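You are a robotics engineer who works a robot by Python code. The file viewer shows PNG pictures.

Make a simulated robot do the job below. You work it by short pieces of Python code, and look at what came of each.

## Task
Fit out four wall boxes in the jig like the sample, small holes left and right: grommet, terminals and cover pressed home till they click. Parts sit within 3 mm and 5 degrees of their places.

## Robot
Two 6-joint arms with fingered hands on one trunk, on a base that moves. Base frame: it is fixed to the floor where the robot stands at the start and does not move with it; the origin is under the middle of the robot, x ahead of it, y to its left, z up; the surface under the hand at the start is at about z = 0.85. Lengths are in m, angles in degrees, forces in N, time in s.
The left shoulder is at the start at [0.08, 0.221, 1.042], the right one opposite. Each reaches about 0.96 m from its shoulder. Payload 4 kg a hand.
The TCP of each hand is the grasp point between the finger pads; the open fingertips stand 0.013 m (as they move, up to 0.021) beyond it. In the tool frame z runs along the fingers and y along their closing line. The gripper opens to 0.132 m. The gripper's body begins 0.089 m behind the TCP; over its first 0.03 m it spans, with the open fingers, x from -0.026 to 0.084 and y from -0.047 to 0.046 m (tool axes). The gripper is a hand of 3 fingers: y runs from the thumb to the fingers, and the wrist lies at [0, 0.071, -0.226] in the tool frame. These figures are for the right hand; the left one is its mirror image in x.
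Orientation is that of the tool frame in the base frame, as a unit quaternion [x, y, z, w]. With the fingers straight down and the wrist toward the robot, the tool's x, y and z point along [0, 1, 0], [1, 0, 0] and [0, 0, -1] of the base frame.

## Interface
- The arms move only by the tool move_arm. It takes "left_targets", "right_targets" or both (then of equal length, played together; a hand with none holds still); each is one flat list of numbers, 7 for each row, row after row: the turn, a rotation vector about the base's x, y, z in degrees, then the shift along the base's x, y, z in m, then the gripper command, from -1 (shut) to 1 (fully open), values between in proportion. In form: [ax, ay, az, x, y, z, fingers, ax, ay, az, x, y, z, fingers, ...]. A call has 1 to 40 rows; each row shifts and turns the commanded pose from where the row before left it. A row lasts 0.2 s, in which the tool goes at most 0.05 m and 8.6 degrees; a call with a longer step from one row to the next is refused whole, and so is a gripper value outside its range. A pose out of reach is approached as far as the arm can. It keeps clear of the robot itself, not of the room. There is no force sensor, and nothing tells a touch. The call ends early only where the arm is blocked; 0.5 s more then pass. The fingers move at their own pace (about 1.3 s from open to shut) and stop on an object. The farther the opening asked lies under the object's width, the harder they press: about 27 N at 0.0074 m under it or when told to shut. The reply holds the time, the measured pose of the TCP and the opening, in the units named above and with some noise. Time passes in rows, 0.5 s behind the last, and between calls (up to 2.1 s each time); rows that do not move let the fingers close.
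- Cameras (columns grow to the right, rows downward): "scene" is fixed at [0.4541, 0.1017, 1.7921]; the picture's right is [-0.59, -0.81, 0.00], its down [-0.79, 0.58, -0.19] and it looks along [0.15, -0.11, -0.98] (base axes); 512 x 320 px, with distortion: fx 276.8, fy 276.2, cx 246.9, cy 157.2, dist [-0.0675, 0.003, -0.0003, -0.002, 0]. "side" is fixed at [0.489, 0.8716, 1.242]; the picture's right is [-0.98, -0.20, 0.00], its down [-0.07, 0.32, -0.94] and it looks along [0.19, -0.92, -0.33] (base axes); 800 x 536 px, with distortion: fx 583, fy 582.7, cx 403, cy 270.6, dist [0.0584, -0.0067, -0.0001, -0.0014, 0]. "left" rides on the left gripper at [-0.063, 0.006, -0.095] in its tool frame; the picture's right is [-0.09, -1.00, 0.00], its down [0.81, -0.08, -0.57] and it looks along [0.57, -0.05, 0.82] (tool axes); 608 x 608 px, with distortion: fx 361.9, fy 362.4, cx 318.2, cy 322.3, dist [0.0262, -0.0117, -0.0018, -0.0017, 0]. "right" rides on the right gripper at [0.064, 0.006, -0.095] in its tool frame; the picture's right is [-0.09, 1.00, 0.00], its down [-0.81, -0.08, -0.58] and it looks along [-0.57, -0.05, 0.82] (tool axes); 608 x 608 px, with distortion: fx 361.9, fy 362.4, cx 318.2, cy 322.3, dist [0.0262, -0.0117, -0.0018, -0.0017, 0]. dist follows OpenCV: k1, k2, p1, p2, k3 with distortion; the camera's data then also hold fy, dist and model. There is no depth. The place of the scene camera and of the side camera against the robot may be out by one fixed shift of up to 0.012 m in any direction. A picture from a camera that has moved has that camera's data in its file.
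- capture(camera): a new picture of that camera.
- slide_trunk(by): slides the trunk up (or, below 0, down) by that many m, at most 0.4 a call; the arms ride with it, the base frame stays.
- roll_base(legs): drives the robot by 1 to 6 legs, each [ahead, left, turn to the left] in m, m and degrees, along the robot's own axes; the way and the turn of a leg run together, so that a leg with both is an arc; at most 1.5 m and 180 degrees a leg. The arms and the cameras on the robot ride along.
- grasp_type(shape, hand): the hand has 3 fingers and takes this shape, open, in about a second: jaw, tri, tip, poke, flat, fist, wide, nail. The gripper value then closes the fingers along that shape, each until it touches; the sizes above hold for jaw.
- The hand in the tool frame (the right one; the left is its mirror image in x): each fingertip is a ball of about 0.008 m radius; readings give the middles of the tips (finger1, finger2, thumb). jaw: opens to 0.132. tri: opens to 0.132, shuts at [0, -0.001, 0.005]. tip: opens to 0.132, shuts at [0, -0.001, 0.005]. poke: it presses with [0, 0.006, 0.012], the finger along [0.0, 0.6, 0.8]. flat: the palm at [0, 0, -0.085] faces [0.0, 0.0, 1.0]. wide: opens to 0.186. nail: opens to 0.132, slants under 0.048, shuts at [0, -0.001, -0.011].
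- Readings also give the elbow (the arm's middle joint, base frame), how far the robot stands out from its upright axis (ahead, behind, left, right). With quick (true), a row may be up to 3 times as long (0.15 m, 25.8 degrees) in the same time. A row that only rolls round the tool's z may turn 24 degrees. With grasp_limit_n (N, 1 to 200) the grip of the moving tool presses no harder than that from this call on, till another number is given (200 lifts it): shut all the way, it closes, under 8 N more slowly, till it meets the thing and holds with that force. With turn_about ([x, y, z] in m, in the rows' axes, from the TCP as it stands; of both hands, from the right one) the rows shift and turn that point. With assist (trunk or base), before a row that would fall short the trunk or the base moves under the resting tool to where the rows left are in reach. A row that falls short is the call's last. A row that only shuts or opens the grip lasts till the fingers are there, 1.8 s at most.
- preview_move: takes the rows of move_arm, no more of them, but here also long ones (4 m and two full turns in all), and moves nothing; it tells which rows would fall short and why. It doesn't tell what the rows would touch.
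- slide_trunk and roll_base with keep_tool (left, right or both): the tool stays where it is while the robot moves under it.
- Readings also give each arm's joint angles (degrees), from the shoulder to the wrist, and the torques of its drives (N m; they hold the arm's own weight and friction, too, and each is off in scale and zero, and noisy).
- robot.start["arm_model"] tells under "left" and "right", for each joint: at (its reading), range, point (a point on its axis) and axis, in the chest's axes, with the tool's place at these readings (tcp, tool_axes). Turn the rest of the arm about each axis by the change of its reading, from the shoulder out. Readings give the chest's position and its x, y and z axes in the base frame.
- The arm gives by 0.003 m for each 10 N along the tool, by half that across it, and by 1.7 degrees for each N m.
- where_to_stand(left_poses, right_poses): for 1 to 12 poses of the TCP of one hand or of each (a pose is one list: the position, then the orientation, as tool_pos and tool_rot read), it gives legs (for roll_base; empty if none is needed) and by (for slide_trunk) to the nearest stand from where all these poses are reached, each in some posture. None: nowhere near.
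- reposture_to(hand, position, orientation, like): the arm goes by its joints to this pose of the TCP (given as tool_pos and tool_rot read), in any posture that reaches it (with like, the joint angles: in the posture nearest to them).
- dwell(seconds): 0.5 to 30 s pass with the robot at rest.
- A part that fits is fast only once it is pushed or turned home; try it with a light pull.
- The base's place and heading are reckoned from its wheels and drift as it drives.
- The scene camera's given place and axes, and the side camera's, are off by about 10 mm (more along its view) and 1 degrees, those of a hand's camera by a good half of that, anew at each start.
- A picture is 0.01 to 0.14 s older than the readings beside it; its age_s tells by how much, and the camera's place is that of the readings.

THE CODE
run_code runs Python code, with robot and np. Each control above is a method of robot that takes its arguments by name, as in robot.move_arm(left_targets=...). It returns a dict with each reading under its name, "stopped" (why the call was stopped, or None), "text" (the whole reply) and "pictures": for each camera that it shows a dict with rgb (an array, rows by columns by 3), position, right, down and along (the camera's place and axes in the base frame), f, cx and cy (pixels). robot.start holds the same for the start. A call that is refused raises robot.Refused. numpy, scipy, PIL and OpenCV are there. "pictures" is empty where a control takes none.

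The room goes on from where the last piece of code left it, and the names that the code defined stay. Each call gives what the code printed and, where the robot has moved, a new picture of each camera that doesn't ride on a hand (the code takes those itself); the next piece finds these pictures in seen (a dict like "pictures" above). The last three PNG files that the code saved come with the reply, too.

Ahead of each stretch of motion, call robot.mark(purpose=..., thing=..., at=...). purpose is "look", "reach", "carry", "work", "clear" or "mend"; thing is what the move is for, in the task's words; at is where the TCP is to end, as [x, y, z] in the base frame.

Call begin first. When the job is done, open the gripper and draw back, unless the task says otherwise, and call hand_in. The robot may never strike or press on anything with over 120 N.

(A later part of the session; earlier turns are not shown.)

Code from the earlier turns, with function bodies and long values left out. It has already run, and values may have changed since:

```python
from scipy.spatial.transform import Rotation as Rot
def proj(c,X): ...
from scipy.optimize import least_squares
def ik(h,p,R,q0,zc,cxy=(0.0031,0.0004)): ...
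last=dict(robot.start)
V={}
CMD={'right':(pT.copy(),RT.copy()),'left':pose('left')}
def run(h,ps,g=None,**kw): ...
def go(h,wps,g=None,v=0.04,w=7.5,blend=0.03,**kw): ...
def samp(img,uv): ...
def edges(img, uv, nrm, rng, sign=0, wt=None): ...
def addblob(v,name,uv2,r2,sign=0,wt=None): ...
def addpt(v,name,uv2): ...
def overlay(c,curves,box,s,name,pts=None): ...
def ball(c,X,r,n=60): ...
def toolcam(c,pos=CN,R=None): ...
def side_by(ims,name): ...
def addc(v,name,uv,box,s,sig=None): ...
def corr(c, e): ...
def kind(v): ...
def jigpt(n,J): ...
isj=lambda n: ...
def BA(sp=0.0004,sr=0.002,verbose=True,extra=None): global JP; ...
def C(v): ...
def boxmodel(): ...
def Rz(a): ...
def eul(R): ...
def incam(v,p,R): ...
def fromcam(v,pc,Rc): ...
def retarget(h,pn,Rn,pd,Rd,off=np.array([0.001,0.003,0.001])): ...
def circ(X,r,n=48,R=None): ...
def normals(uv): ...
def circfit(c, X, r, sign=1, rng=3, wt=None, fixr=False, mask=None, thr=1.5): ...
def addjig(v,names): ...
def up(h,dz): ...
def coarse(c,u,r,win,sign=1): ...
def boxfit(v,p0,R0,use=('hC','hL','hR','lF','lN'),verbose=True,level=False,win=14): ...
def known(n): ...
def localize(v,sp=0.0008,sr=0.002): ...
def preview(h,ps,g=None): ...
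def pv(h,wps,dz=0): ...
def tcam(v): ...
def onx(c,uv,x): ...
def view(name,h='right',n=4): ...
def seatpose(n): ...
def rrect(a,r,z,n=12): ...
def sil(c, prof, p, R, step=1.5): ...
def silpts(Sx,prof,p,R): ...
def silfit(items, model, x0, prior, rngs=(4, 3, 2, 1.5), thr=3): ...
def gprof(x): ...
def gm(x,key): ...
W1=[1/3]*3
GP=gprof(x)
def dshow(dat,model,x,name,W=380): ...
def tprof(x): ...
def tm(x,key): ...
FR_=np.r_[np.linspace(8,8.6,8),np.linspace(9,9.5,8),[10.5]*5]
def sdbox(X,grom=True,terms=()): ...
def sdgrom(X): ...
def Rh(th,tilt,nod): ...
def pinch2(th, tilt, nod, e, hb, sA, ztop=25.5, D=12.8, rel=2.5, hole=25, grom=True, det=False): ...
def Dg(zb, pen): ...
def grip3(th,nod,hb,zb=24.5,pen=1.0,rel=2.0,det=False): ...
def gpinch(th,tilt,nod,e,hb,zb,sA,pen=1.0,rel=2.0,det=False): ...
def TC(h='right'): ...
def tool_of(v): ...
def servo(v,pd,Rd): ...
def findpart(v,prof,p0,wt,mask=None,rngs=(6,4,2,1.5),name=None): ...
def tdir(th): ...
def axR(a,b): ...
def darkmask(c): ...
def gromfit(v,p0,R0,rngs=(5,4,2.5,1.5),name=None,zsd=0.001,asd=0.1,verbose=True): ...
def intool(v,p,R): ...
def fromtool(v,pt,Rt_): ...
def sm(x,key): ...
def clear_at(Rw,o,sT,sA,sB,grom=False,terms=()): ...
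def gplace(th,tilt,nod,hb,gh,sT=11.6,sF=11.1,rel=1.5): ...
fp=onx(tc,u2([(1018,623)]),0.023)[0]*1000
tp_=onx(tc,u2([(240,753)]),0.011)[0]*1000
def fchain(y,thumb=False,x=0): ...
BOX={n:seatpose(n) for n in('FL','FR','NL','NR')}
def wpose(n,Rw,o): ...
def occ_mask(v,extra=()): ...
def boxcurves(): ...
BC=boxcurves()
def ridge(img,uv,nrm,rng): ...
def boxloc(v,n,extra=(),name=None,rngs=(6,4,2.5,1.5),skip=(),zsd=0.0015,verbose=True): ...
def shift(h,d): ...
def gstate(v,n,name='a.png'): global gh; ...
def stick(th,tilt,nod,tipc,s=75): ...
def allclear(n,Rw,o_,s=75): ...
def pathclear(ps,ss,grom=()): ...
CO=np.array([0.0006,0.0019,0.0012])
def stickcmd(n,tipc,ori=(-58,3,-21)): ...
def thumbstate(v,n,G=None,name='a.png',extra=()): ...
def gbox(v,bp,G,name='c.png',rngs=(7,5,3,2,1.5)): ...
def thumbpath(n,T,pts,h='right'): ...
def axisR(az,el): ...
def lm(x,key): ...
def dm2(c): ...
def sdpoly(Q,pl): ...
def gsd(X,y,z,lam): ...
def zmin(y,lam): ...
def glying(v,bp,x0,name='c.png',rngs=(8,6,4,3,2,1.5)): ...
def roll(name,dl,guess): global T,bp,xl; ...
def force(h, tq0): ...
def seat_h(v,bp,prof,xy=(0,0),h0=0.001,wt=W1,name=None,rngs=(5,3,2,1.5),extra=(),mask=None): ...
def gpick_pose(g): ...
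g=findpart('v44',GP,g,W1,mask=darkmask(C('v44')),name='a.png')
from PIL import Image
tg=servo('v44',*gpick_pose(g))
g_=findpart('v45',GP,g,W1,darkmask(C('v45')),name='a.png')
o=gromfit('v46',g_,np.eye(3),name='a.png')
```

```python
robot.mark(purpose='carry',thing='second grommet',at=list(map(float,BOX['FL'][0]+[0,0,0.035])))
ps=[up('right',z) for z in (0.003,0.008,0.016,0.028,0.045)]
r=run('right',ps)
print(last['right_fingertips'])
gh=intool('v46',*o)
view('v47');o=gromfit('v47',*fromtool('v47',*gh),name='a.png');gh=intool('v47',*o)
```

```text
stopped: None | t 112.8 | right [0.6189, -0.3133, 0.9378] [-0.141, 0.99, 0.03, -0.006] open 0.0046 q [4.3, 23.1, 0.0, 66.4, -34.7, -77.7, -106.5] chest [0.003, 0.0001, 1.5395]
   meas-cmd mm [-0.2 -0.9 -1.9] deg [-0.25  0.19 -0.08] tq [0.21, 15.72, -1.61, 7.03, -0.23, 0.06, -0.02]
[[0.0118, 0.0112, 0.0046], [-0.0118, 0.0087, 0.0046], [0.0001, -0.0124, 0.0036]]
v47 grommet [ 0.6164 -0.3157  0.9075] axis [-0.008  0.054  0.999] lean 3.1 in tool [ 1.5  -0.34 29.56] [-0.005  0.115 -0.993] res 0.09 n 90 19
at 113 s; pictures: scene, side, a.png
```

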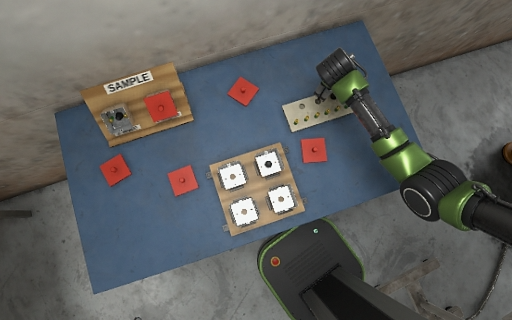

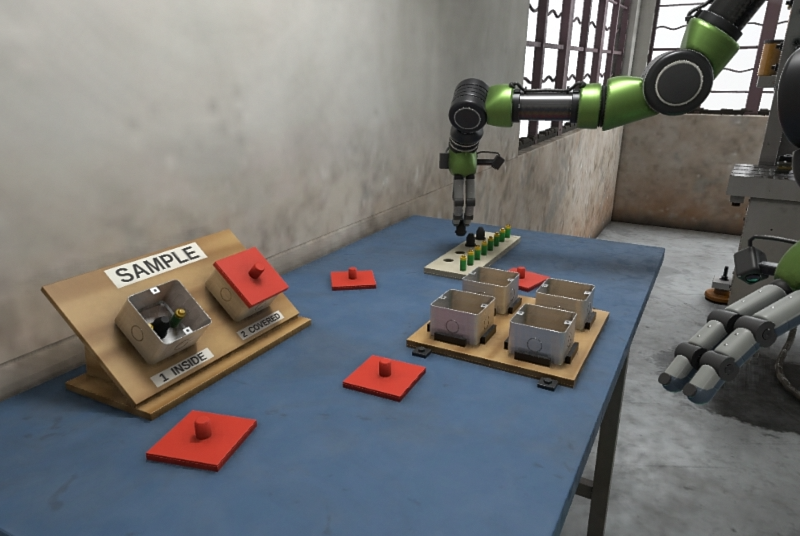

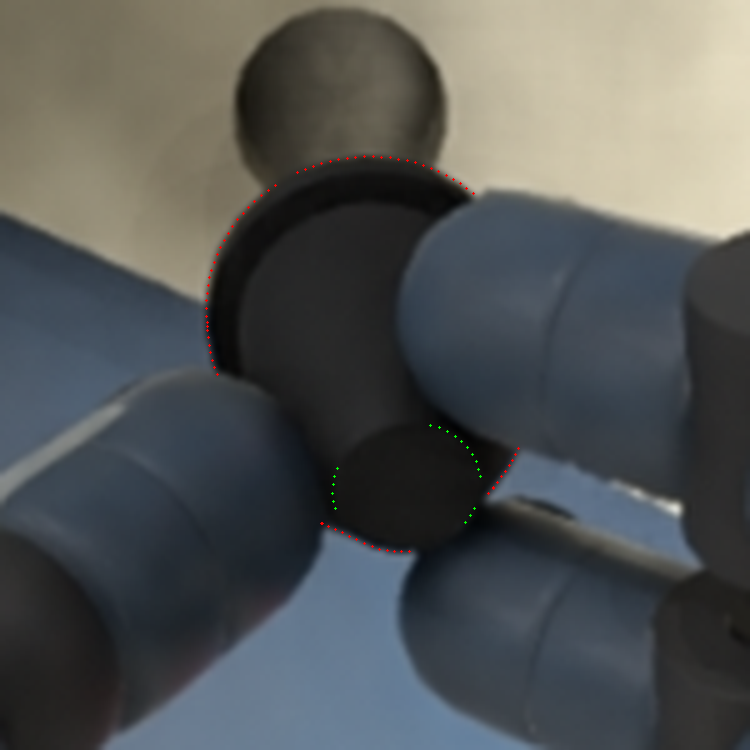

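```python
for th in (-45,-50,-53,-55,-57,-60,-65):
    for nod in (-4,-5,-6.5):
        Rw,o_,ln,cl=gplace(th,0,nod,4.0,gh)
        print(th,nod,'lean %.1f'%ln,cl.round(1).tolist())
Rw,o_,ln,cl=gplace(-56,0,-5.5,4.0,gh)
for zc in (1.54,1.51,1.48):
    for hb in (4,40,75):
        Rw,o_,ln,cl=gplace(-56,0,-5.5,hb,gh);pd,Rd=wpose('FL',Rw,o_)
        q,e,pts=ik('right',pd,Rd,np.array(last['right_joint angles']),zc);print(zc,hb,q.round(),round(e,4))
```

```text
-45 -4 lean 2.6 [[4.4, -3.1, 1.0], [3.5, -3.0, 0.2]]
-45 -5 lean 1.7 [[3.5, -3.1, 1.8], [2.6, -3.0, 1.0]]
-45 -6.5 lean 0.3 [[2.1, -2.9, 3.0], [1.2, -2.9, 2.1]]
-50 -4 lean 2.6 [[4.5, -1.0, 0.4], [3.5, -0.9, -0.4]]
-50 -5 lean 1.7 [[3.5, -1.1, 1.2], [2.6, -1.1, 0.5]]
-50 -6.5 lean 0.3 [[2.0, -1.1, 2.5], [1.1, -1.1, 1.6]]
-53 -4 lean 2.6 [[3.5, 0.2, 0.1], [2.5, 0.5, -0.7]]
-53 -5 lean 1.7 [[2.5, 0.0, 1.0], [1.5, 0.2, 0.2]]
-53 -6.5 lean 0.3 [[1.0, -0.0, 2.4], [0.0, -0.0, 1.4]]
-55 -4 lean 2.6 [[2.8, 1.0, 0.0], [1.9, 1.4, -0.8]]
-55 -5 lean 1.7 [[1.8, 0.8, 0.9], [0.8, 1.1, 0.1]]
-55 -6.5 lean 0.3 [[0.4, 0.7, 2.3], [-0.7, 0.8, 1.4]]
-57 -4 lean 2.6 [[2.2, 1.8, -0.1], [1.3, 2.2, -0.9]]
-57 -5 lean 1.7 [[1.2, 1.6, 0.9], [0.2, 1.9, 0.0]]
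-57 -6.5 lean 0.3 [[-0.3, 1.4, 2.2], [-1.3, 1.6, 1.3]]
-60 -4 lean 2.6 [[1.4, 3.1, -0.1], [0.5, 3.5, -1.0]]
-60 -5 lean 1.7 [[0.4, 2.8, 0.8], [-0.6, 3.2, -0.1]]
-60 -6.5 lean 0.3 [[-1.2, 2.5, 2.2], [-2.2, 2.8, 1.3]]
-65 -4 lean 2.6 [[0.3, 5.1, -0.1], [-0.7, 5.5, -1.0]]
-65 -5 lean 1.7 [[-0.8, 4.8, 0.9], [-1.7, 5.1, -0.1]]
-65 -6.5 lean 0.3 [[-2.4, 4.4, 2.3], [-3.3, 4.6, 1.4]]
1.54 4 [-36.  45.   0.  20. -33. -80. -61.] 0.0
1.54 40 [-36.  38.   0.  40. -32. -91. -68.] 0.0
1.54 75 [-36.  36.   0.  50. -33. -97. -73.] 0.0
1.51 4 [-36.  39.   0.  38. -32. -89. -68.] 0.0
1.51 40 [-36.  36.   0.  49. -33. -96. -72.] 0.0
1.51 75 [ -36.   35.    0.   57.  -33. -102.  -76.] 0.0
1.48 4 [-36.  36.   0.  48. -33. -95. -71.] 0.0
1.48 40 [ -36.   35.    0.   56.  -33. -101.  -75.] 0.0
1.48 75 [ -36.   35.    0.   62.  -34. -106.  -79.] 0.0
at 113 s; pictures: none, as the robot has not moved
```

```python
n='FL';ORI=(-55,0,-5.5)
def gpose(n,hb,ori=None):
    Rw,o_,ln,cl=gplace(*(ori or ORI),hb,gh);return wpose(n,Rw,o_)
def gcmd(n,hb):
    pd,Rd=gpose(n,hb);return pd+CO,Rd
a=gcmd(n,72);b=gcmd(n,26)
p0=CMD['right'][0];mid=(p0+(a[0]-p0)*0.25);mid[2]=a[0][2]
robot.mark(purpose='carry',thing='second grommet',at=list(map(float,gcmd(n,2)[0])))
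go('right',[(mid,a[1]),a,b],v=0.035,blend=0.02)
view('v48');o,bp=gstate('v48',n)
```

```text
ik err 0.0000 min [ -36.   21.   35.  -35.  -97. -106.] max [  2.  40.  74. -33. -80. -67.]
stopped: None | t 116.2 | right [0.5745, 0.0754, 0.9168] [-0.158, 0.986, 0.046, -0.008] open 0.0046 q [-35.6, 39.0, 0.0, 36.3, -32.9, -87.5, -67.5] chest [0.0029, 0.0014, 1.5401]
   meas-cmd mm [ 0.4 -2.1 -2.2] deg [-0.16  0.02 -0.04] tq [-0.54, 19.07, -0.98, 5.88, -0.37, -0.09, 0.01]
v48 grommet [0.5715 0.0746 0.8861] axis [0.003 0.031 1.   ] lean 1.8 in tool [ 1.59 -0.44 29.56] [-0.011  0.121 -0.993] res 0.09 n 66 18
v48 FL box shift [-0.42 -1.29  0.11] yaw -0.11 {np.str_('hC'): (20, 0.1), np.str_('hR'): (20, 0.06), np.str_('lF'): (16, 0.14), np.str_('lN'): (16, 0.1), np.str_('rim'): (41, 0.25)}
   flange in box [ 1.02 -1.26 23.62] tcp in box [ 3.68 -2.19 53.09] finger room [10.   5.7 12.5] tips [11.2  8.7 12.4]
at 116 s; pictures: scene, side, a.png
```

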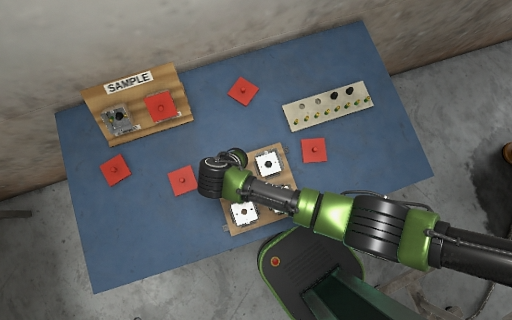

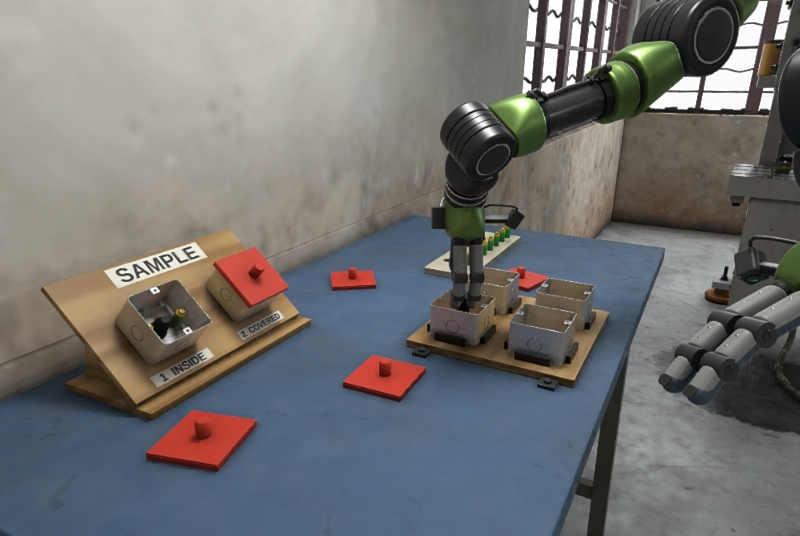

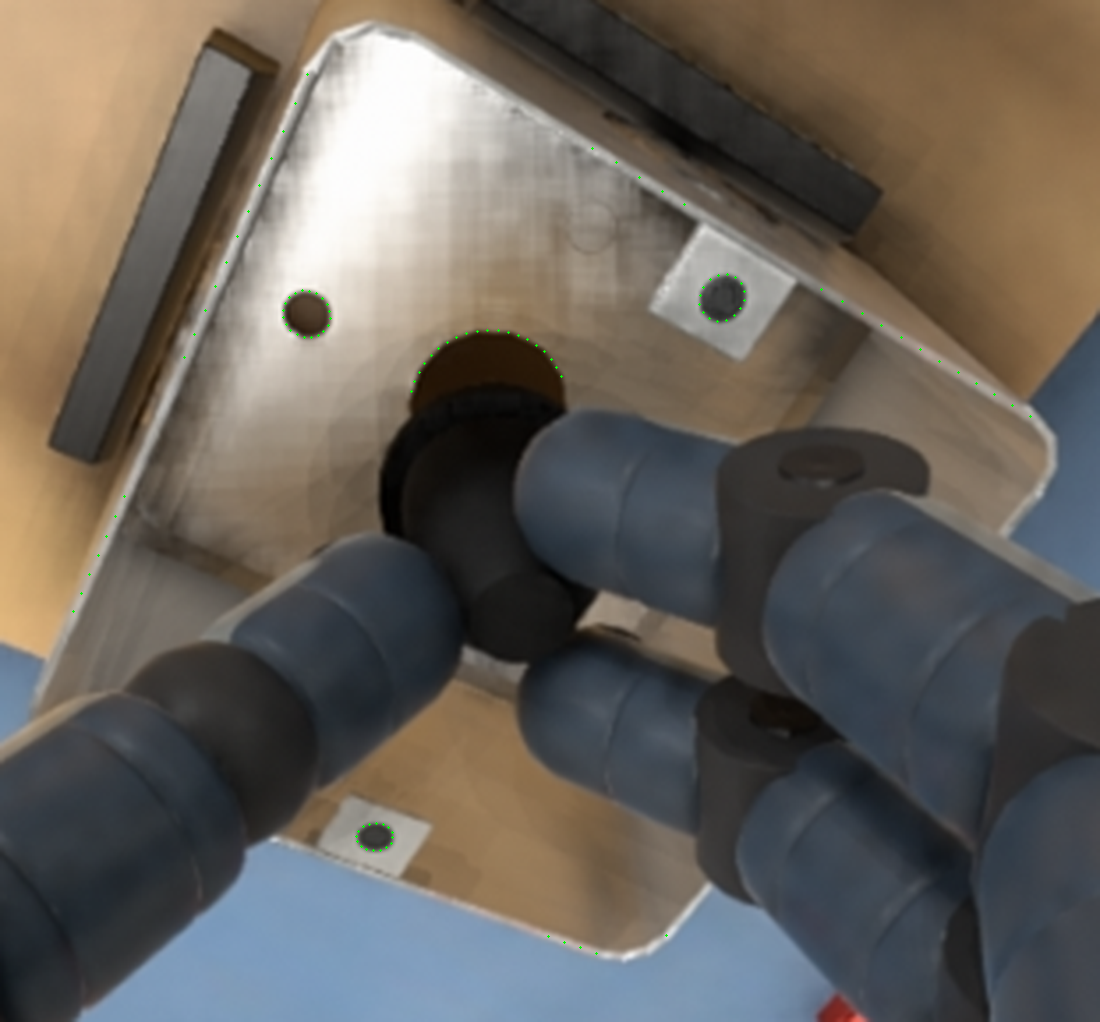

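```python
def gnext(bp,o,hb):
    tip=bp[1].T@(o[0]-0.006*o[1][:,2]-bp[0]);print('   stub tip in box',(tip*1000).round(2))
    return shift('right',bp[1]@(np.array([0,0,(hb-6)/1000])-tip))
t=gnext(bp,o,9.5)
go('right',[t],v=0.007)
view('v49');o,bp=gstate('v49',n);t=gnext(bp,o,4)
tq0=np.array(last['right_joint torques'])
```

```text
stub tip in box [ 1.06 -1.44 17.62]
ik err 0.0000 min [-36.  40.  27. -33. -86. -67.] max [-36.  43.  33. -33. -83. -64.]
stopped: None | t 117.4 | right [0.5748, 0.0779, 0.9036] [-0.158, 0.986, 0.046, -0.008] open 0.0046 q [-35.8, 42.5, 0.0, 27.1, -33.1, -82.8, -64.2] chest [0.0025, 0.0012, 1.5416]
   meas-cmd mm [ 1.3 -1.3 -1.3] deg [-0.16  0.02 -0.04] tq [-0.32, 19.46, -1.37, 5.54, -0.25, 0.13, 0.03]
v49 grommet [0.5714 0.0771 0.8734] axis [0.    0.033 0.999] lean 1.9 in tool [ 1.36 -0.59 29.92] [-0.01   0.125 -0.992] res 0.09 n 73 27
v49 FL box shift [-0.91 -0.92  1.1 ] yaw -0.07 {np.str_('hC'): (9, 0.16), np.str_('hR'): (20, 0.08), np.str_('lF'): (16, 0.06), np.str_('lN'): (16, 0.1), np.str_('rim'): (40, 0.02)}
   flange in box [ 0.82  0.85 10.  ] tcp in box [ 3.21 -0.15 39.85] finger room [5.3 1.9 4.6] tips [11.2  8.7 12.4]
   stub tip in box [0.87 0.66 4.01]
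at 117 s; pictures: scene, side, a.png
```

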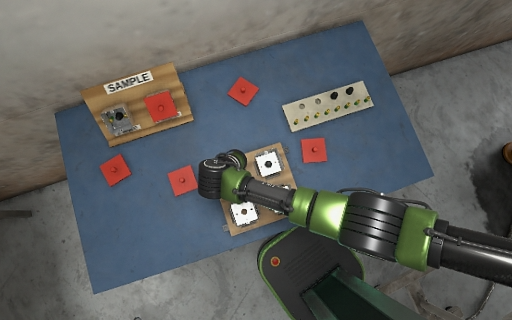

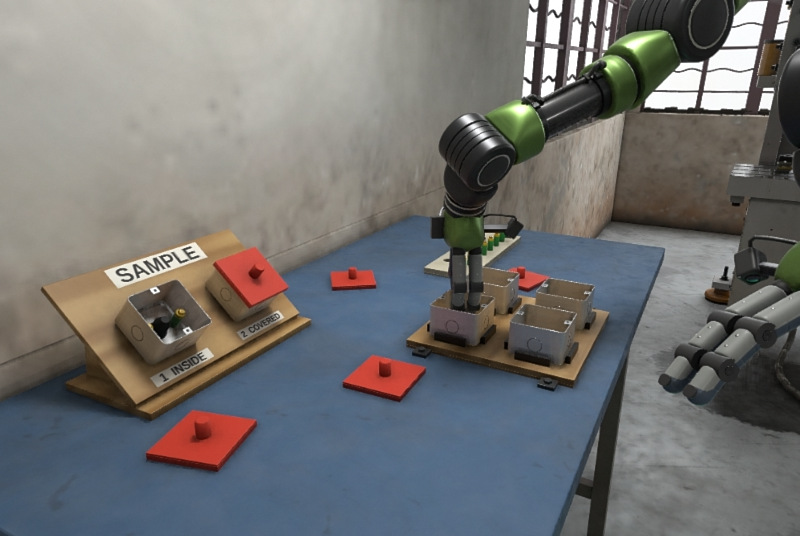

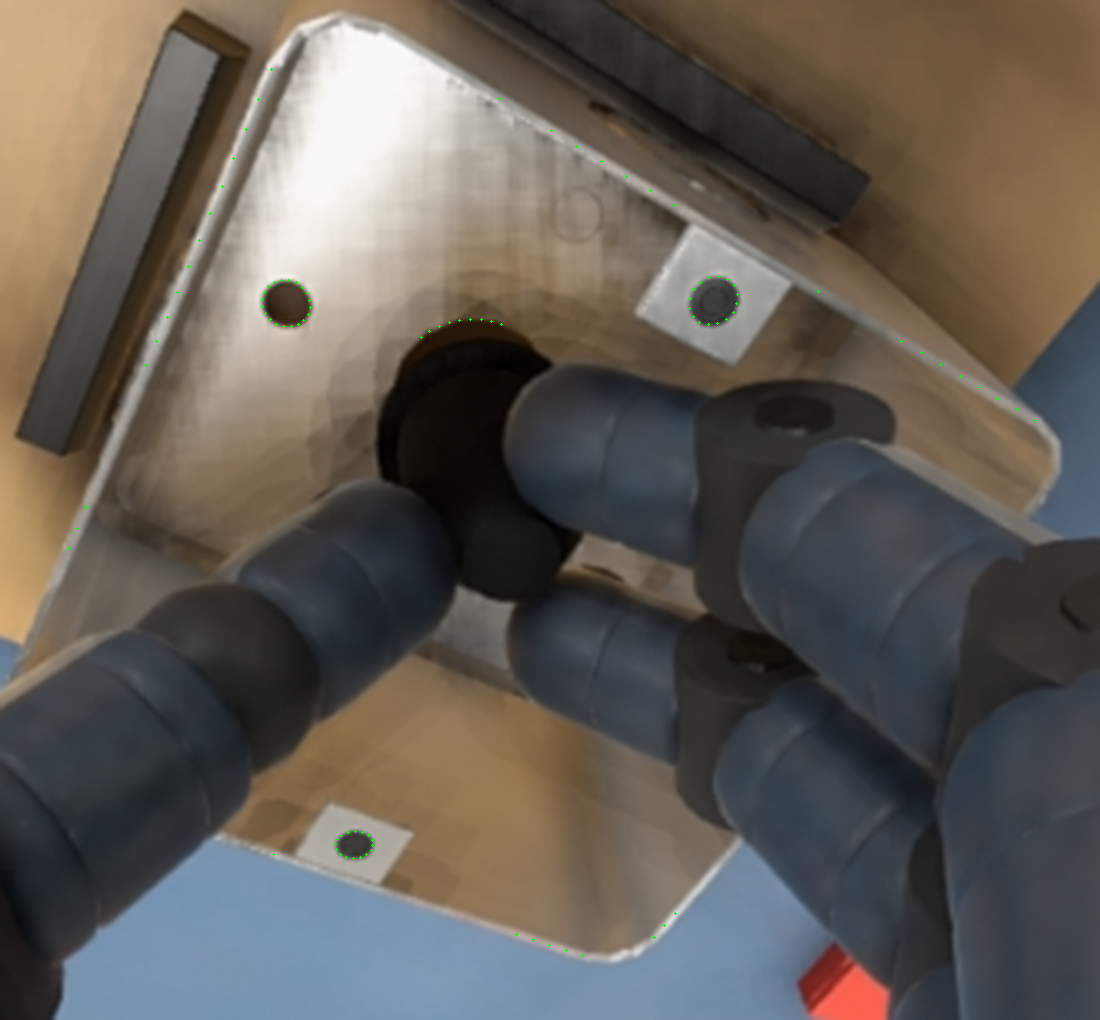

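```python
t=gnext(bp,o,8.0)
go('right',[t],v=0.007)
view('v50');o,bp=gstate('v50',n);t=gnext(bp,o,4)
```

```text
stub tip in box [0.87 0.66 4.01]
ik err 0.0000 min [-36.  43.  25. -33. -82. -63.] max [-36.  43.  25. -33. -82. -63.]
stopped: None | t 118.1 | right [0.5732, 0.0779, 0.9014] [-0.158, 0.986, 0.046, -0.007] open 0.0046 q [-35.9, 42.8, 0.0, 26.2, -33.1, -82.2, -63.8] chest [0.0024, 0.0011, 1.5416]
   meas-cmd mm [ 0.8 -1.  -1.5] deg [-0.14 -0.09 -0.05] tq [-0.74, 19.41, -1.55, 5.66, -0.12, 0.11, 0.07]
v50 grommet [0.5705 0.0776 0.8702] axis [-0.002  0.031  1.   ] lean 1.8 in tool [ 1.49 -0.61 29.68] [-0.008  0.124 -0.992] res 0.09 n 91 27
v50 FL box shift [-0.68 -0.06  0.57] yaw -0.06 {np.str_('hR'): (20, 0.61), np.str_('lF'): (16, 0.11), np.str_('lN'): (16, 0.22), np.str_('rim'): (34, 0.26)}
   flange in box [-0.13  0.21  7.34] tcp in box [ 2.34 -0.71 36.95] finger room [3.3 0.7 3.9] tips [11.2  8.7 12.4]
   stub tip in box [-0.06  0.04  1.35]
at 118 s; pictures: scene, side, a.png
```

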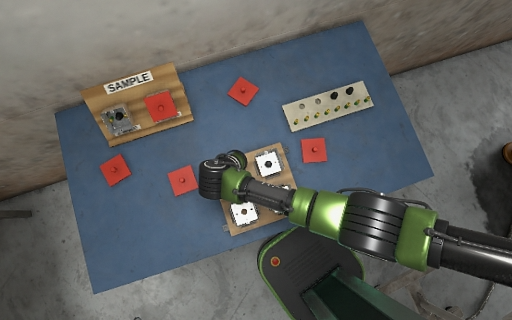

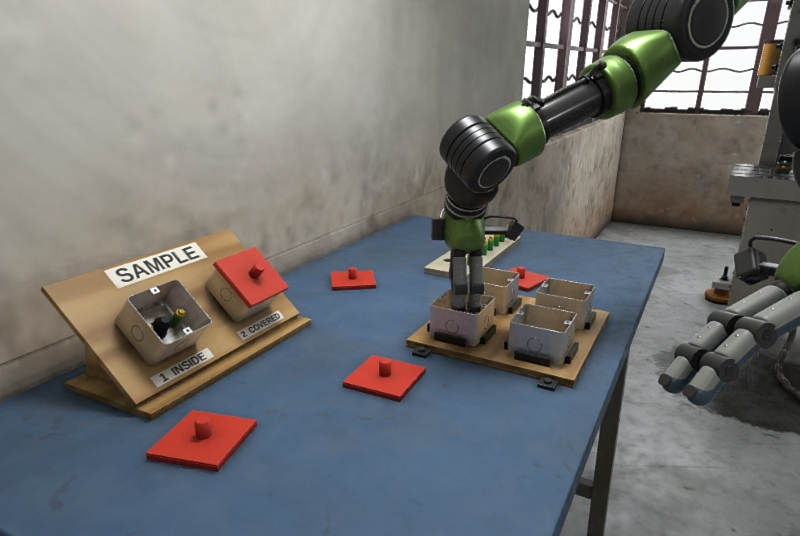

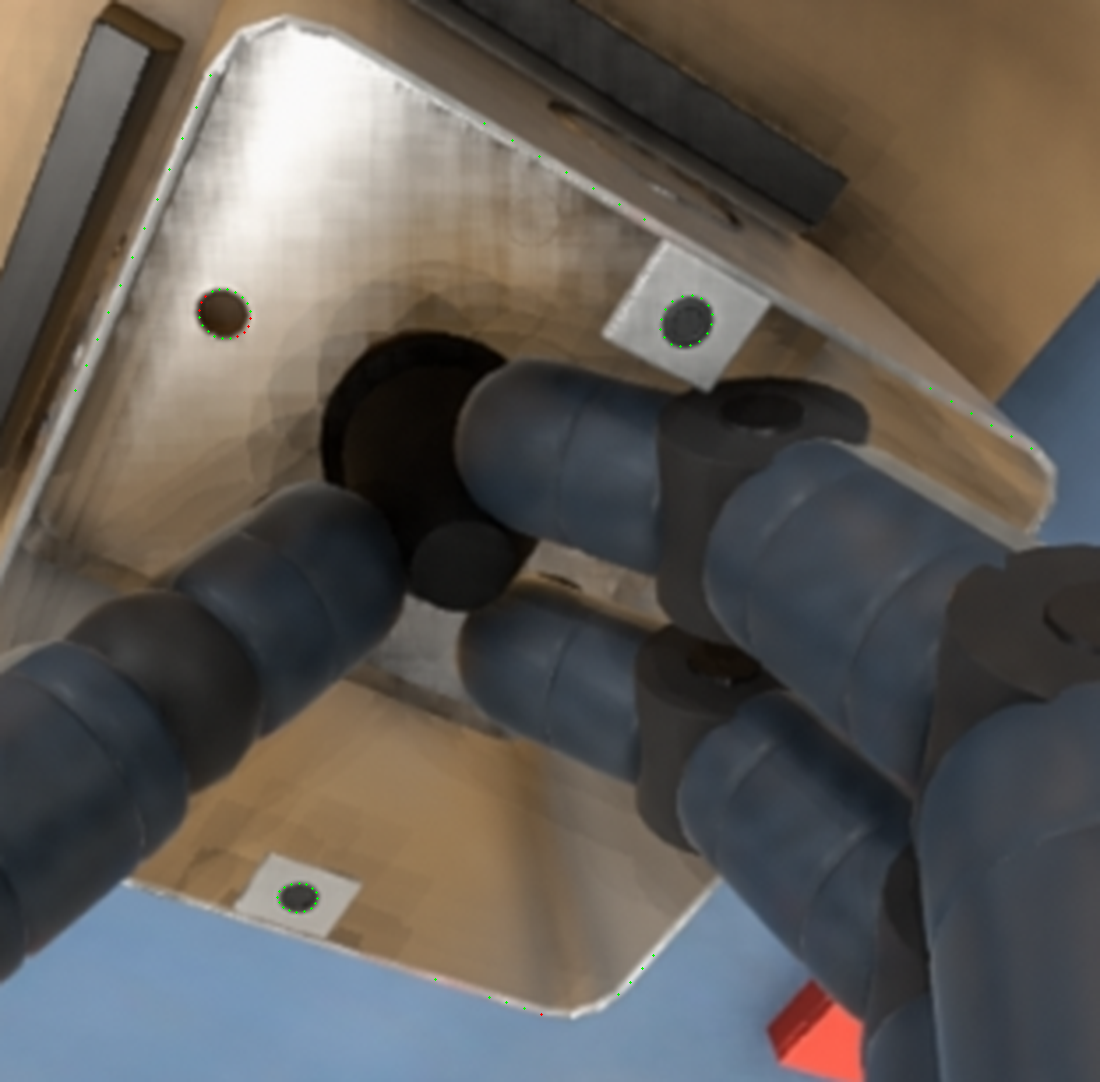

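```python
def boxloc(v,n,extra=(),name=None,rngs=(6,4,2.5,1.5),skip=(),zsd=0.0015,verbose=True,tsd=0.01):
    c=C(v);p0,R0=BOX[n];M=occ_mask(v,extra);x=np.zeros(6);pz=lambda y:(p0+y[:3],Rot.from_rotvec([y[4],y[5],y[3]]).as_matrix()@R0)
    for rng in rngs:
        p,R=pz(x);cb=R.T@(c['position']-p);Q=[];N=[];E=[];Wt=[];tag=[]
        for nm,X,d in BC:
            if nm in skip: continue
            uv=proj(c,p+X@R.T);tn=proj(c,p+(X+1e-4*np.cross([0,0,1],d))@R.T)-uv;nr=np.c_[tn[:,1],-tn[:,0]];nr/=np.linalg.norm(nr,axis=1,keepdims=True)
            nr*=np.sign(np.sum(nr*(proj(c,p+(X+1e-4*d)@R.T)-uv),1))[:,None]
            ok=(uv>8).all(1)&(uv<600).all(1);iu=np.clip(uv.round().astype(int),0,607);ok&=M[iu[:,1],iu[:,0]]==0
            if nm[0]=='h':
                Y=X+(cb-X)*(0.049/cb[2]);ok&=(np.abs(Y[:,:2]).max(1)<0.0355)&~((np.abs(Y[:,0])>0.0265)&(np.abs(Y[:,1])<0.006))
            if nm=='rim': e,s=ridge(c['rgb'],uv,nr,rng);ok&=s>12
            else: e,s=edges(c['rgb'],uv,nr,min(rng,3.5) if nm!='hC' else rng,1);ok&=s>4
            Q.append(X[ok]);N.append(nr[ok]);E.append(e[ok]);Wt+=[0.45 if nm=='rim' else 1]*ok.sum();tag+=[nm]*ok.sum()
        Q,N,E,Wt,tag=np.concatenate(Q),np.concatenate(N),np.concatenate(E),np.array(Wt),np.array(tag)
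        def f(y):
            p,R=pz(y);return np.r_[np.sum((proj(c,p+Q@R.T)-E)*N,1)*Wt,0.3*y[2]/zsd,0.3*y[3]/0.02,0.3*y[4:]/tsd]
        rr=least_squares(f,x,loss='cauchy',f_scale=0.3 if rng<3 else 1.0,x_scale=[1e-3]*3+[.02]*3);x=rr.x
    p,R=pz(x);res=np.abs(rr.fun[:len(Q)]/Wt)
    if verbose: print(v,n,'box shift',(x[:3]*1000).round(2),'yaw %.2f'%np.degrees(x[3]),'tilt',np.degrees(x[4:]).round(2),{str(t):(int((tag==t).sum()),round(float(np.median(res[tag==t])),2)) for t in sorted(set(tag))})
    if name:
        uv=proj(c,p+Q@R.T);lo=np.maximum(uv.min(0).astype(int)-20,0);hi=np.minimum(uv.max(0).astype(int)+20,608)
        overlay(c,[(uv[res<0.8],'lime'),(uv[res>=0.8],'red')],np.r_[lo,hi],800/(hi-lo).max(),name)
    return p,R
for v in ('v48','v49','v50'):
    o,bp=gstate(v,n);t=gnext(bp,o,4)
```

```text
v48 grommet [0.5715 0.0746 0.886 ] axis [0.003 0.031 1.   ] lean 1.8 in tool [ 1.58 -0.44 29.58] [-0.011  0.121 -0.993] res 0.09 n 65 18
v48 FL box shift [-0.46 -1.29  0.14] yaw -0.09 tilt [0.02 0.05] {'hC': (20, 0.1), 'hR': (20, 0.06), 'lF': (16, 0.12), 'lN': (16, 0.1), 'rim': (41, 0.25)}
   flange in box [ 1.05 -1.25 23.57] tcp in box [ 3.67 -2.19 53.07] finger room [10.   5.7 12.5] tips [11.2  8.7 12.4]
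   stub tip in box [ 1.09 -1.44 17.57]
v49 grommet [0.5714 0.0771 0.8734] axis [0.    0.033 0.999] lean 1.9 in tool [ 1.36 -0.59 29.93] [-0.01   0.125 -0.992] res 0.09 n 73 27
v49 FL box shift [-0.98 -0.87  1.19] yaw -0.02 tilt [0.1  0.06] {'hC': (9, 0.21), 'hR': (20, 0.08), 'lF': (16, 0.1), 'lN': (16, 0.08), 'rim': (40, 0.24)}
   flange in box [0.89 0.84 9.92] tcp in box [ 3.23 -0.13 39.77] finger room [5.3 1.9 4.5] tips [11.2  8.7 12.4]
   stub tip in box [0.95 0.64 3.92]
v50 grommet [0.5705 0.0776 0.8702] axis [-0.002  0.031  1.   ] lean 1.8 in tool [ 1.49 -0.61 29.68] [-0.008  0.124 -0.992] res 0.09 n 91 27
v50 FL box shift [-0.9  -0.4   0.63] yaw 0.01 tilt [-0.44  0.27] {'hR': (20, 0.1), 'lF': (16, 0.13), 'lN': (16, 0.09), 'rim': (33, 0.25)}
   flange in box [-0.03  0.54  7.29] tcp in box [ 2.36 -0.64 36.89] finger room [3.  0.7 4. ] tips [11.2  8.7 12.4]
   stub tip in box [0.04 0.41 1.29]
at 118 s; pictures: a.png
```

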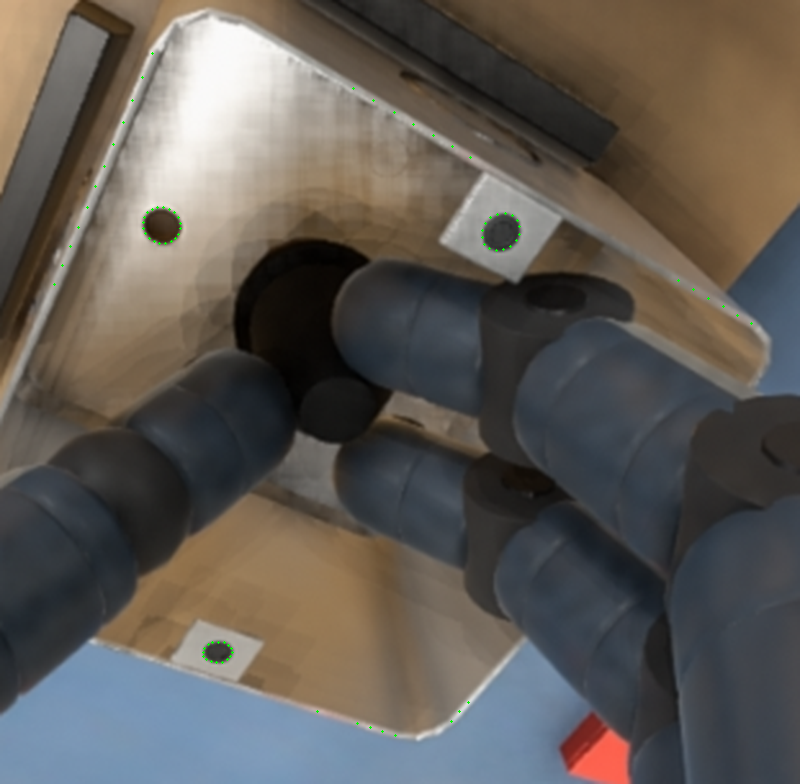

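```python
for v in ('v51','v52'):
    view(v);o,bp=gstate(v,n);t=gnext(bp,o,4)
for v in ('v48','v49','v50','v51','v52'):
    p,R=tool_of(v);print(v,p,np.degrees(Rot.from_matrix(R@tool_of('v48')[1].T).as_rotvec()).round(2))
side_by([V['v49']['rgb'][100:450,150:520],V['v52']['rgb'][100:450,150:520]]) if False else None
Image.fromarray(np.hstack([V['v49']['rgb'][100:450,150:520],V['v52']['rgb'][100:450,150:520]]).astype(np.uint8)).resize((1480,700),Image.LANCZOS).save('a.png')
```

```text
v51 grommet [0.5705 0.0776 0.8703] axis [-0.002  0.031  1.   ] lean 1.8 in tool [ 1.5  -0.61 29.64] [-0.008  0.123 -0.992] res 0.09 n 91 27
v51 FL box shift [-0.9  -0.4   0.63] yaw 0.01 tilt [-0.44  0.27] {'hR': (20, 0.1), 'lF': (16, 0.13), 'lN': (16, 0.09), 'rim': (33, 0.25)}
   flange in box [-0.04  0.53  7.32] tcp in box [ 2.36 -0.64 36.89] finger room [3.  0.7 4. ] tips [11.2  8.7 12.4]
   stub tip in box [0.03 0.41 1.32]
v52 grommet [0.5705 0.0776 0.8703] axis [-0.002  0.031  1.   ] lean 1.8 in tool [ 1.49 -0.62 29.66] [-0.008  0.123 -0.992] res 0.09 n 91 27
v52 FL box shift [-0.9  -0.4   0.62] yaw 0.01 tilt [-0.44  0.27] {'hR': (20, 0.09), 'lF': (16, 0.13), 'lN': (16, 0.08), 'rim': (32, 0.24)}
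   flange in box [-0.03  0.54  7.31] tcp in box [ 2.36 -0.64 36.89] finger room [3.  0.7 4. ] tips [11.2  8.7 12.4]
   stub tip in box [0.04 0.41 1.31]
v48 [0.5737 0.073  0.9155] [0. 0. 0.]
v49 [0.5734 0.0754 0.9033] [ 0.07 -0.03 -0.05]
v50 [0.5726 0.076  0.8999] [ 0.12 -0.06  0.04]
v51 [0.5726 0.076  0.8999] [ 0.12 -0.06  0.04]
v52 [0.5726 0.076  0.8999] [ 0.12 -0.06  0.04]
at 118 s; pictures: a.png
```

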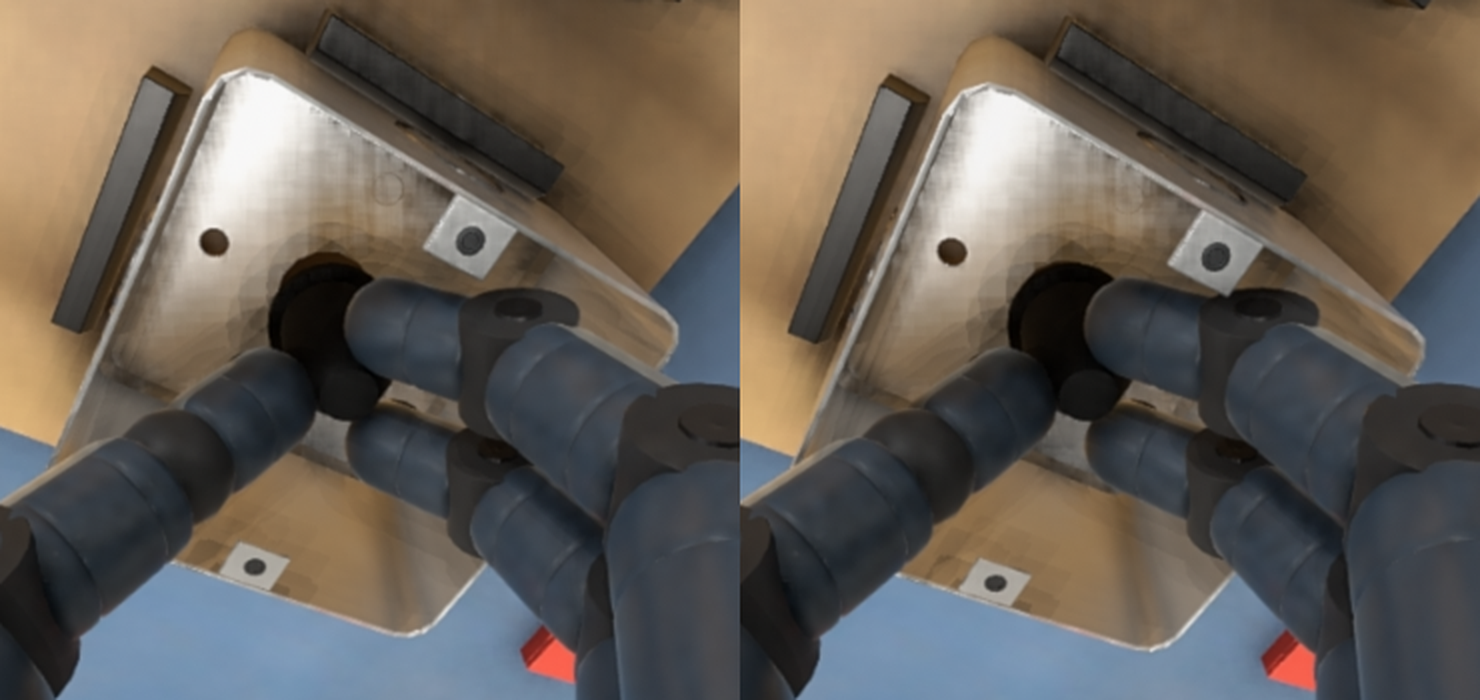

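```python
tq0=np.array(last['right_joint torques'])
t=shift('right',bp[1]@np.array([0,-0.0003,-0.004]))
go('right',[t],v=0.003)
print(force('right',tq0))
view('v53');o,bp=gstate('v53',n);t=gnext(bp,o,1.2)
```

```text
ik err 0.0000 min [-36.  44.  22. -33. -81. -63.] max [-36.  45.  24. -33. -80. -62.]
stopped: None | t 119.1 | right [0.5732, 0.0784, 0.9003] [-0.159, 0.986, 0.046, -0.007] open 0.0047 q [-35.9, 43.4, 0.0, 24.5, -33.2, -81.3, -63.2] chest [0.0011, 0.0008, 1.542]
   meas-cmd mm [ 0.9 -0.1  1.4] deg [-0.14 -0.1   0.07] tq [-1.02, 17.32, -1.18, 5.61, 0.17, 0.64, 0.14]
[-1.8648 -1.6952  5.8392]
v53 grommet [0.5709 0.078  0.8686] axis [-0.003  0.037  0.999] lean 2.1 in tool [ 1.49 -1.   29.83] [-0.011  0.13  -0.992] res 0.06 n 92 28
v53 FL box shift [-0.3   0.39  0.4 ] yaw -0.03 tilt [0.03 0.12] {'hR': (20, 0.06), 'lF': (16, 0.06), 'lN': (13, 0.1), 'rim': (38, 0.12)}
   flange in box [-0.09  0.12  5.83] tcp in box [ 2.06 -0.53 35.63] finger room [2.6 0.6 3.3] tips [11.2  8.7 12.4]
   stub tip in box [ 0.   -0.09 -0.17]
at 119 s; pictures: scene, side, a.png
```

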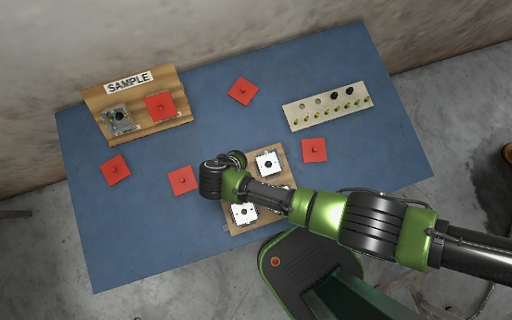

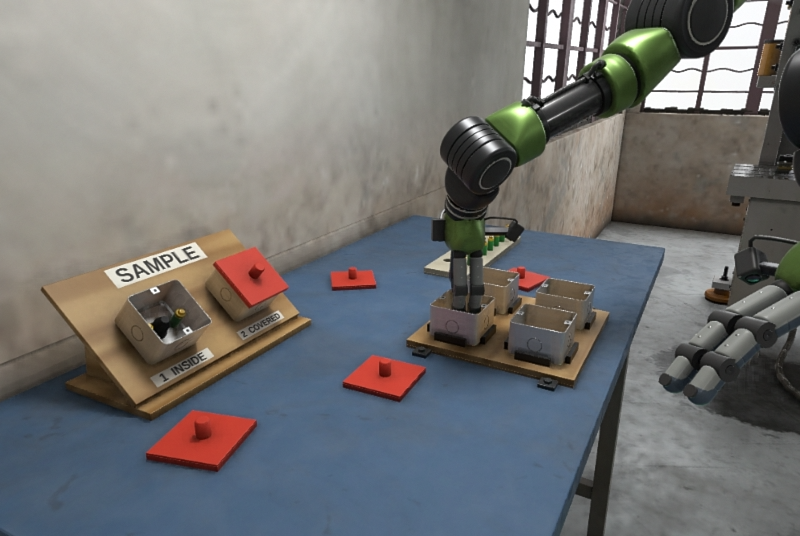

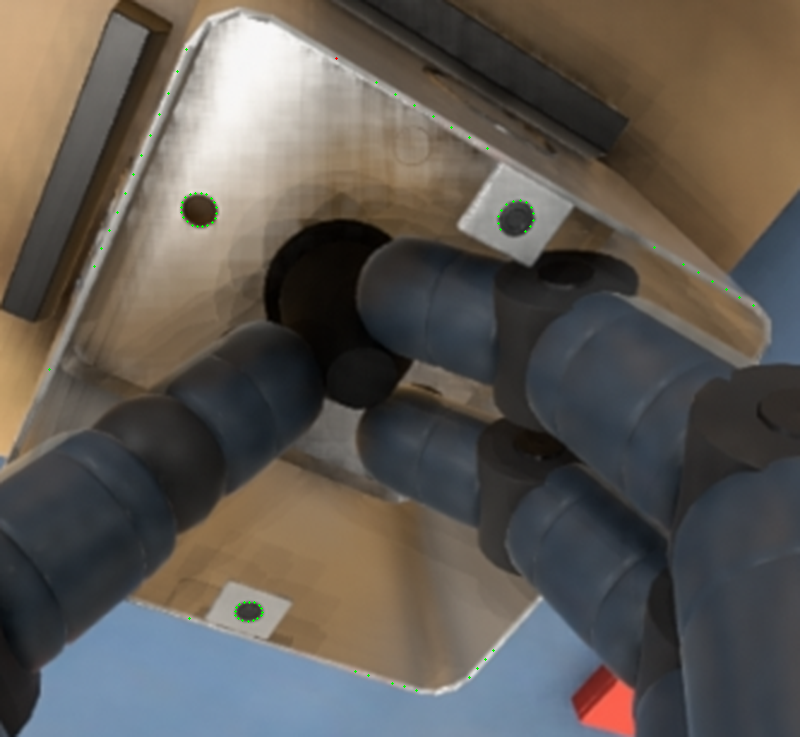

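```python
print(FR_,tp_,fp)
def fing_overlay(v,bp=None,name='a.png',box=(0,150,608,608),k=2.2):
    c=C(v);tp,tR=tool_of(v);ft=np.abs(np.array(V[v]['read']['right_fingertips'])[:,1]*1000);L=[]
    for s,t,x,col in((ft[2],True,0,'red'),(ft[0],False,12,'lime'),(ft[1],False,-12,'yellow')):
        Q=tp+fchain(s,t,x)@tR.T/1000;P=[]
        for i in range(len(Q)-1):
            d=Q[i+1]-Q[i];e=Q[i]-c['position'];nn=np.cross(d,e);nn/=np.linalg.norm(nn)
            P+=[Q[i]+nn*FR_[i]/1000,Q[i]-nn*FR_[i]/1000]
        L.append((proj(c,np.array(P)),col));L.append((proj(c,Q[[0,7,15]]),'white'))
    if bp is not None:
        X=np.concatenate([X for nm,X,d in BC if nm=='rim']);L.append((proj(c,bp[0]+X@bp[1].T),'cyan'))
    overlay(c,L,box,k,name)
fing_overlay('v53',bp)
print(V['v53']['read']['text'])
```

```text
[ 8.      8.0857  8.1714  8.2571  8.3429  8.4286  8.5143  8.6     9.      9.0714  9.1429  9.2143  9.2857  9.3571  9.4286  9.5    10.5    10.5    10.5
 10.5    10.5   ] [ 11.     -42.4624 -41.5042] [ 23.      39.1624 -44.1488]
clock: 119.1
left_tool_pos: [0.3227, 0.4726, 0.9967]
left_tool_rot: [0.52, 0.799, 0.292, 0.072]
left_opening: 0.1321
left_shape: jaw
left_fingertips: [[-0.0117, 0.0738, 0.005], [0.0124, 0.0739, 0.0051], [-0.0001, -0.0754, 0.0043]]
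left_joint angles: [41.9, -16.0, 0.0, 120.8, -12.8, -107.9, -17.7]
left_joint torques: [0.84, 4.12, -0.4, 6.81, -0.24, 0.13, 0.17]
left_elbow: [0.029, 0.1765, 1.1662]
right_tool_pos: [0.5732, 0.0784, 0.9003]
right_tool_rot: [-0.159, 0.986, 0.046, -0.007]
right_opening: 0.0047
right_shape: tip
right_fingertips: [[0.0118, 0.0112, 0.0046], [-0.0118, 0.0087, 0.0046], [0.0001, -0.0124, 0.0036]]
right_joint angles: [-35.9, 43.4, 0.0, 24.5, -33.2, -81.3, -63.2]
right_joint torques: [-1.02, 17.32, -1.18, 5.61, 0.17, 0.64, 0.14]
right_elbow: [0.3107, -0.0517, 1.2947]
right joints allow a turn about the tool's z of: [0.0, -90.0]
trunk travel left (down, up): [-0.794, 0.046]
robot x, y, heading: [0.0028, 0.0017, 0.1]
stands out: [0.627, 0.29, 0.518, 0.32]
chest position: [0.0011, 0.0008, 1.542]
chest axes: [[1.0, -0.0001, -0.0013], [0.0001, 1.0, -0.0007], [0.0013, 0.0007, 1.0]]
at 119 s; pictures: a.png
```

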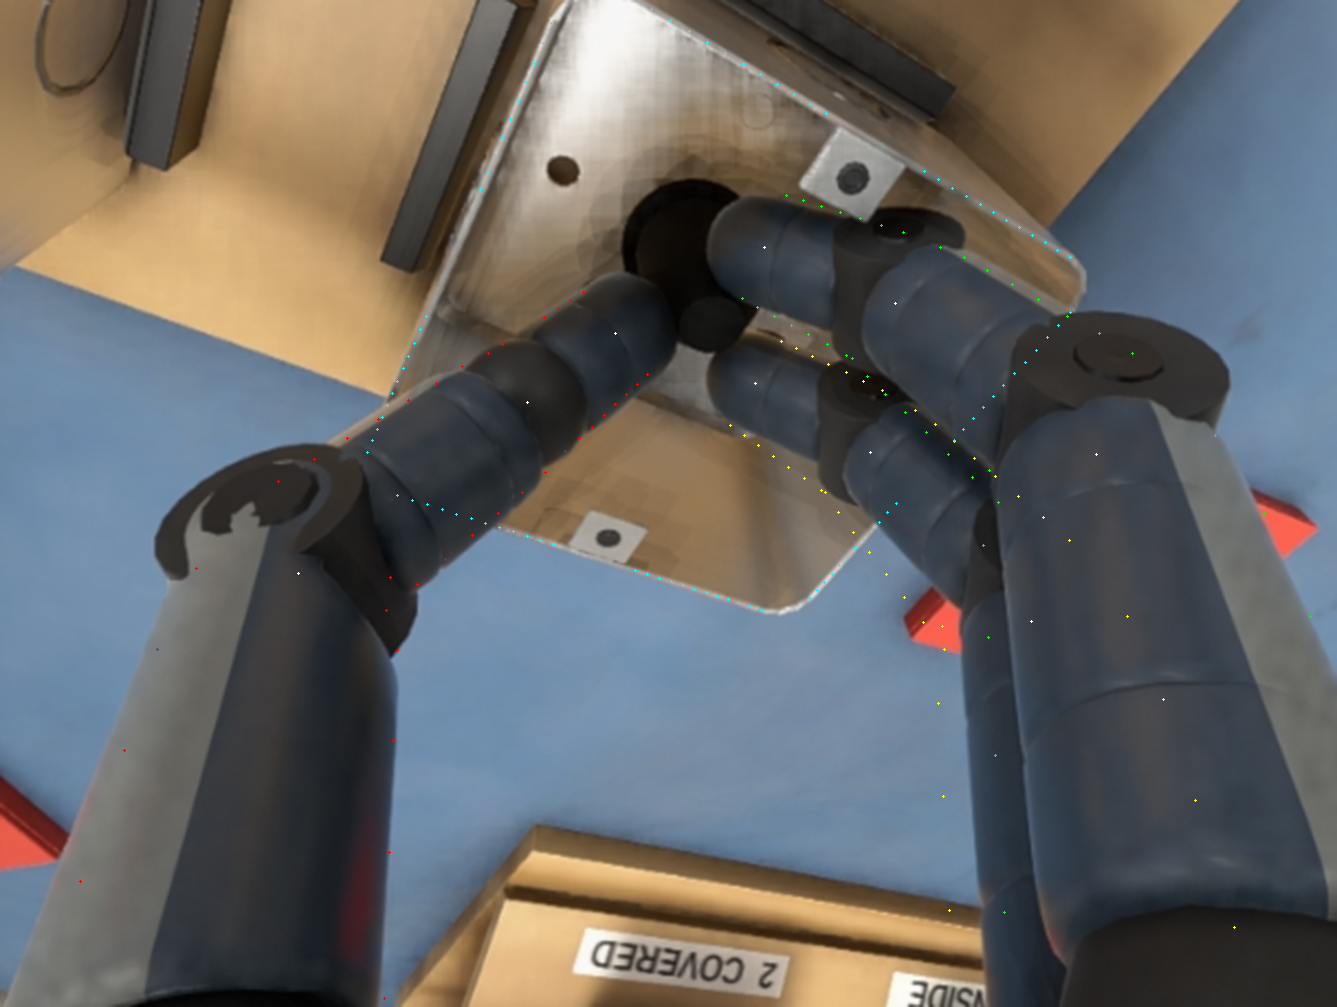

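```python
def rot_about(h,pt_tool,rv_tool_deg,d=(0,0,0)):
    p,R=CMD[h];Rn=R@Rot.from_rotvec(np.radians(rv_tool_deg)).as_matrix();return (p+R@pt_tool-Rn@pt_tool+np.asarray(d),Rn)
st=gh[0]-0.006*gh[1][:,2]
t=rot_about('right',st,[-1.5,0,0])
r=run('right',[t,t])
print(force('right',tq0))
view('v54');o,bp=gstate('v54',n);t=gnext(bp,o,1.2)
```

```text
stopped: None | t 120.3 | right [0.5733, 0.0785, 0.9003] [-0.161, 0.985, 0.055, -0.011] open 0.0046 q [-35.4, 42.7, 0.0, 26.1, -32.2, -81.4, -64.6] chest [0.0024, 0.0023, 1.5416]
   meas-cmd mm [0.7 0.9 1.5] deg [-0.61  0.04  0.33] tq [1.09, 17.36, -1.26, 4.39, -0.08, 0.32, 0.2]
[-2.3945  1.8711  4.7692]
v54 grommet [0.5699 0.0768 0.8691] axis [0.005 0.051 0.999] lean 2.9 in tool [ 1.62 -1.28 29.67] [-0.016  0.16  -0.987] res 0.09 n 89 27
v54 FL box shift [-0.96 -1.02  0.74] yaw -0.11 tilt [0.1  0.15] {'hR': (20, 0.07), 'lF': (16, 0.09), 'lN': (14, 0.1), 'rim': (38, 0.23)}
   flange in box [-0.56  0.3   6.04] tcp in box [ 2.   -0.38 35.66] finger room [3.4 0.6 3.5] tips [11.3  8.7 10.7]
   stub tip in box [-0.48 -0.01  0.05]
at 120 s; pictures: scene, side, a.png
```

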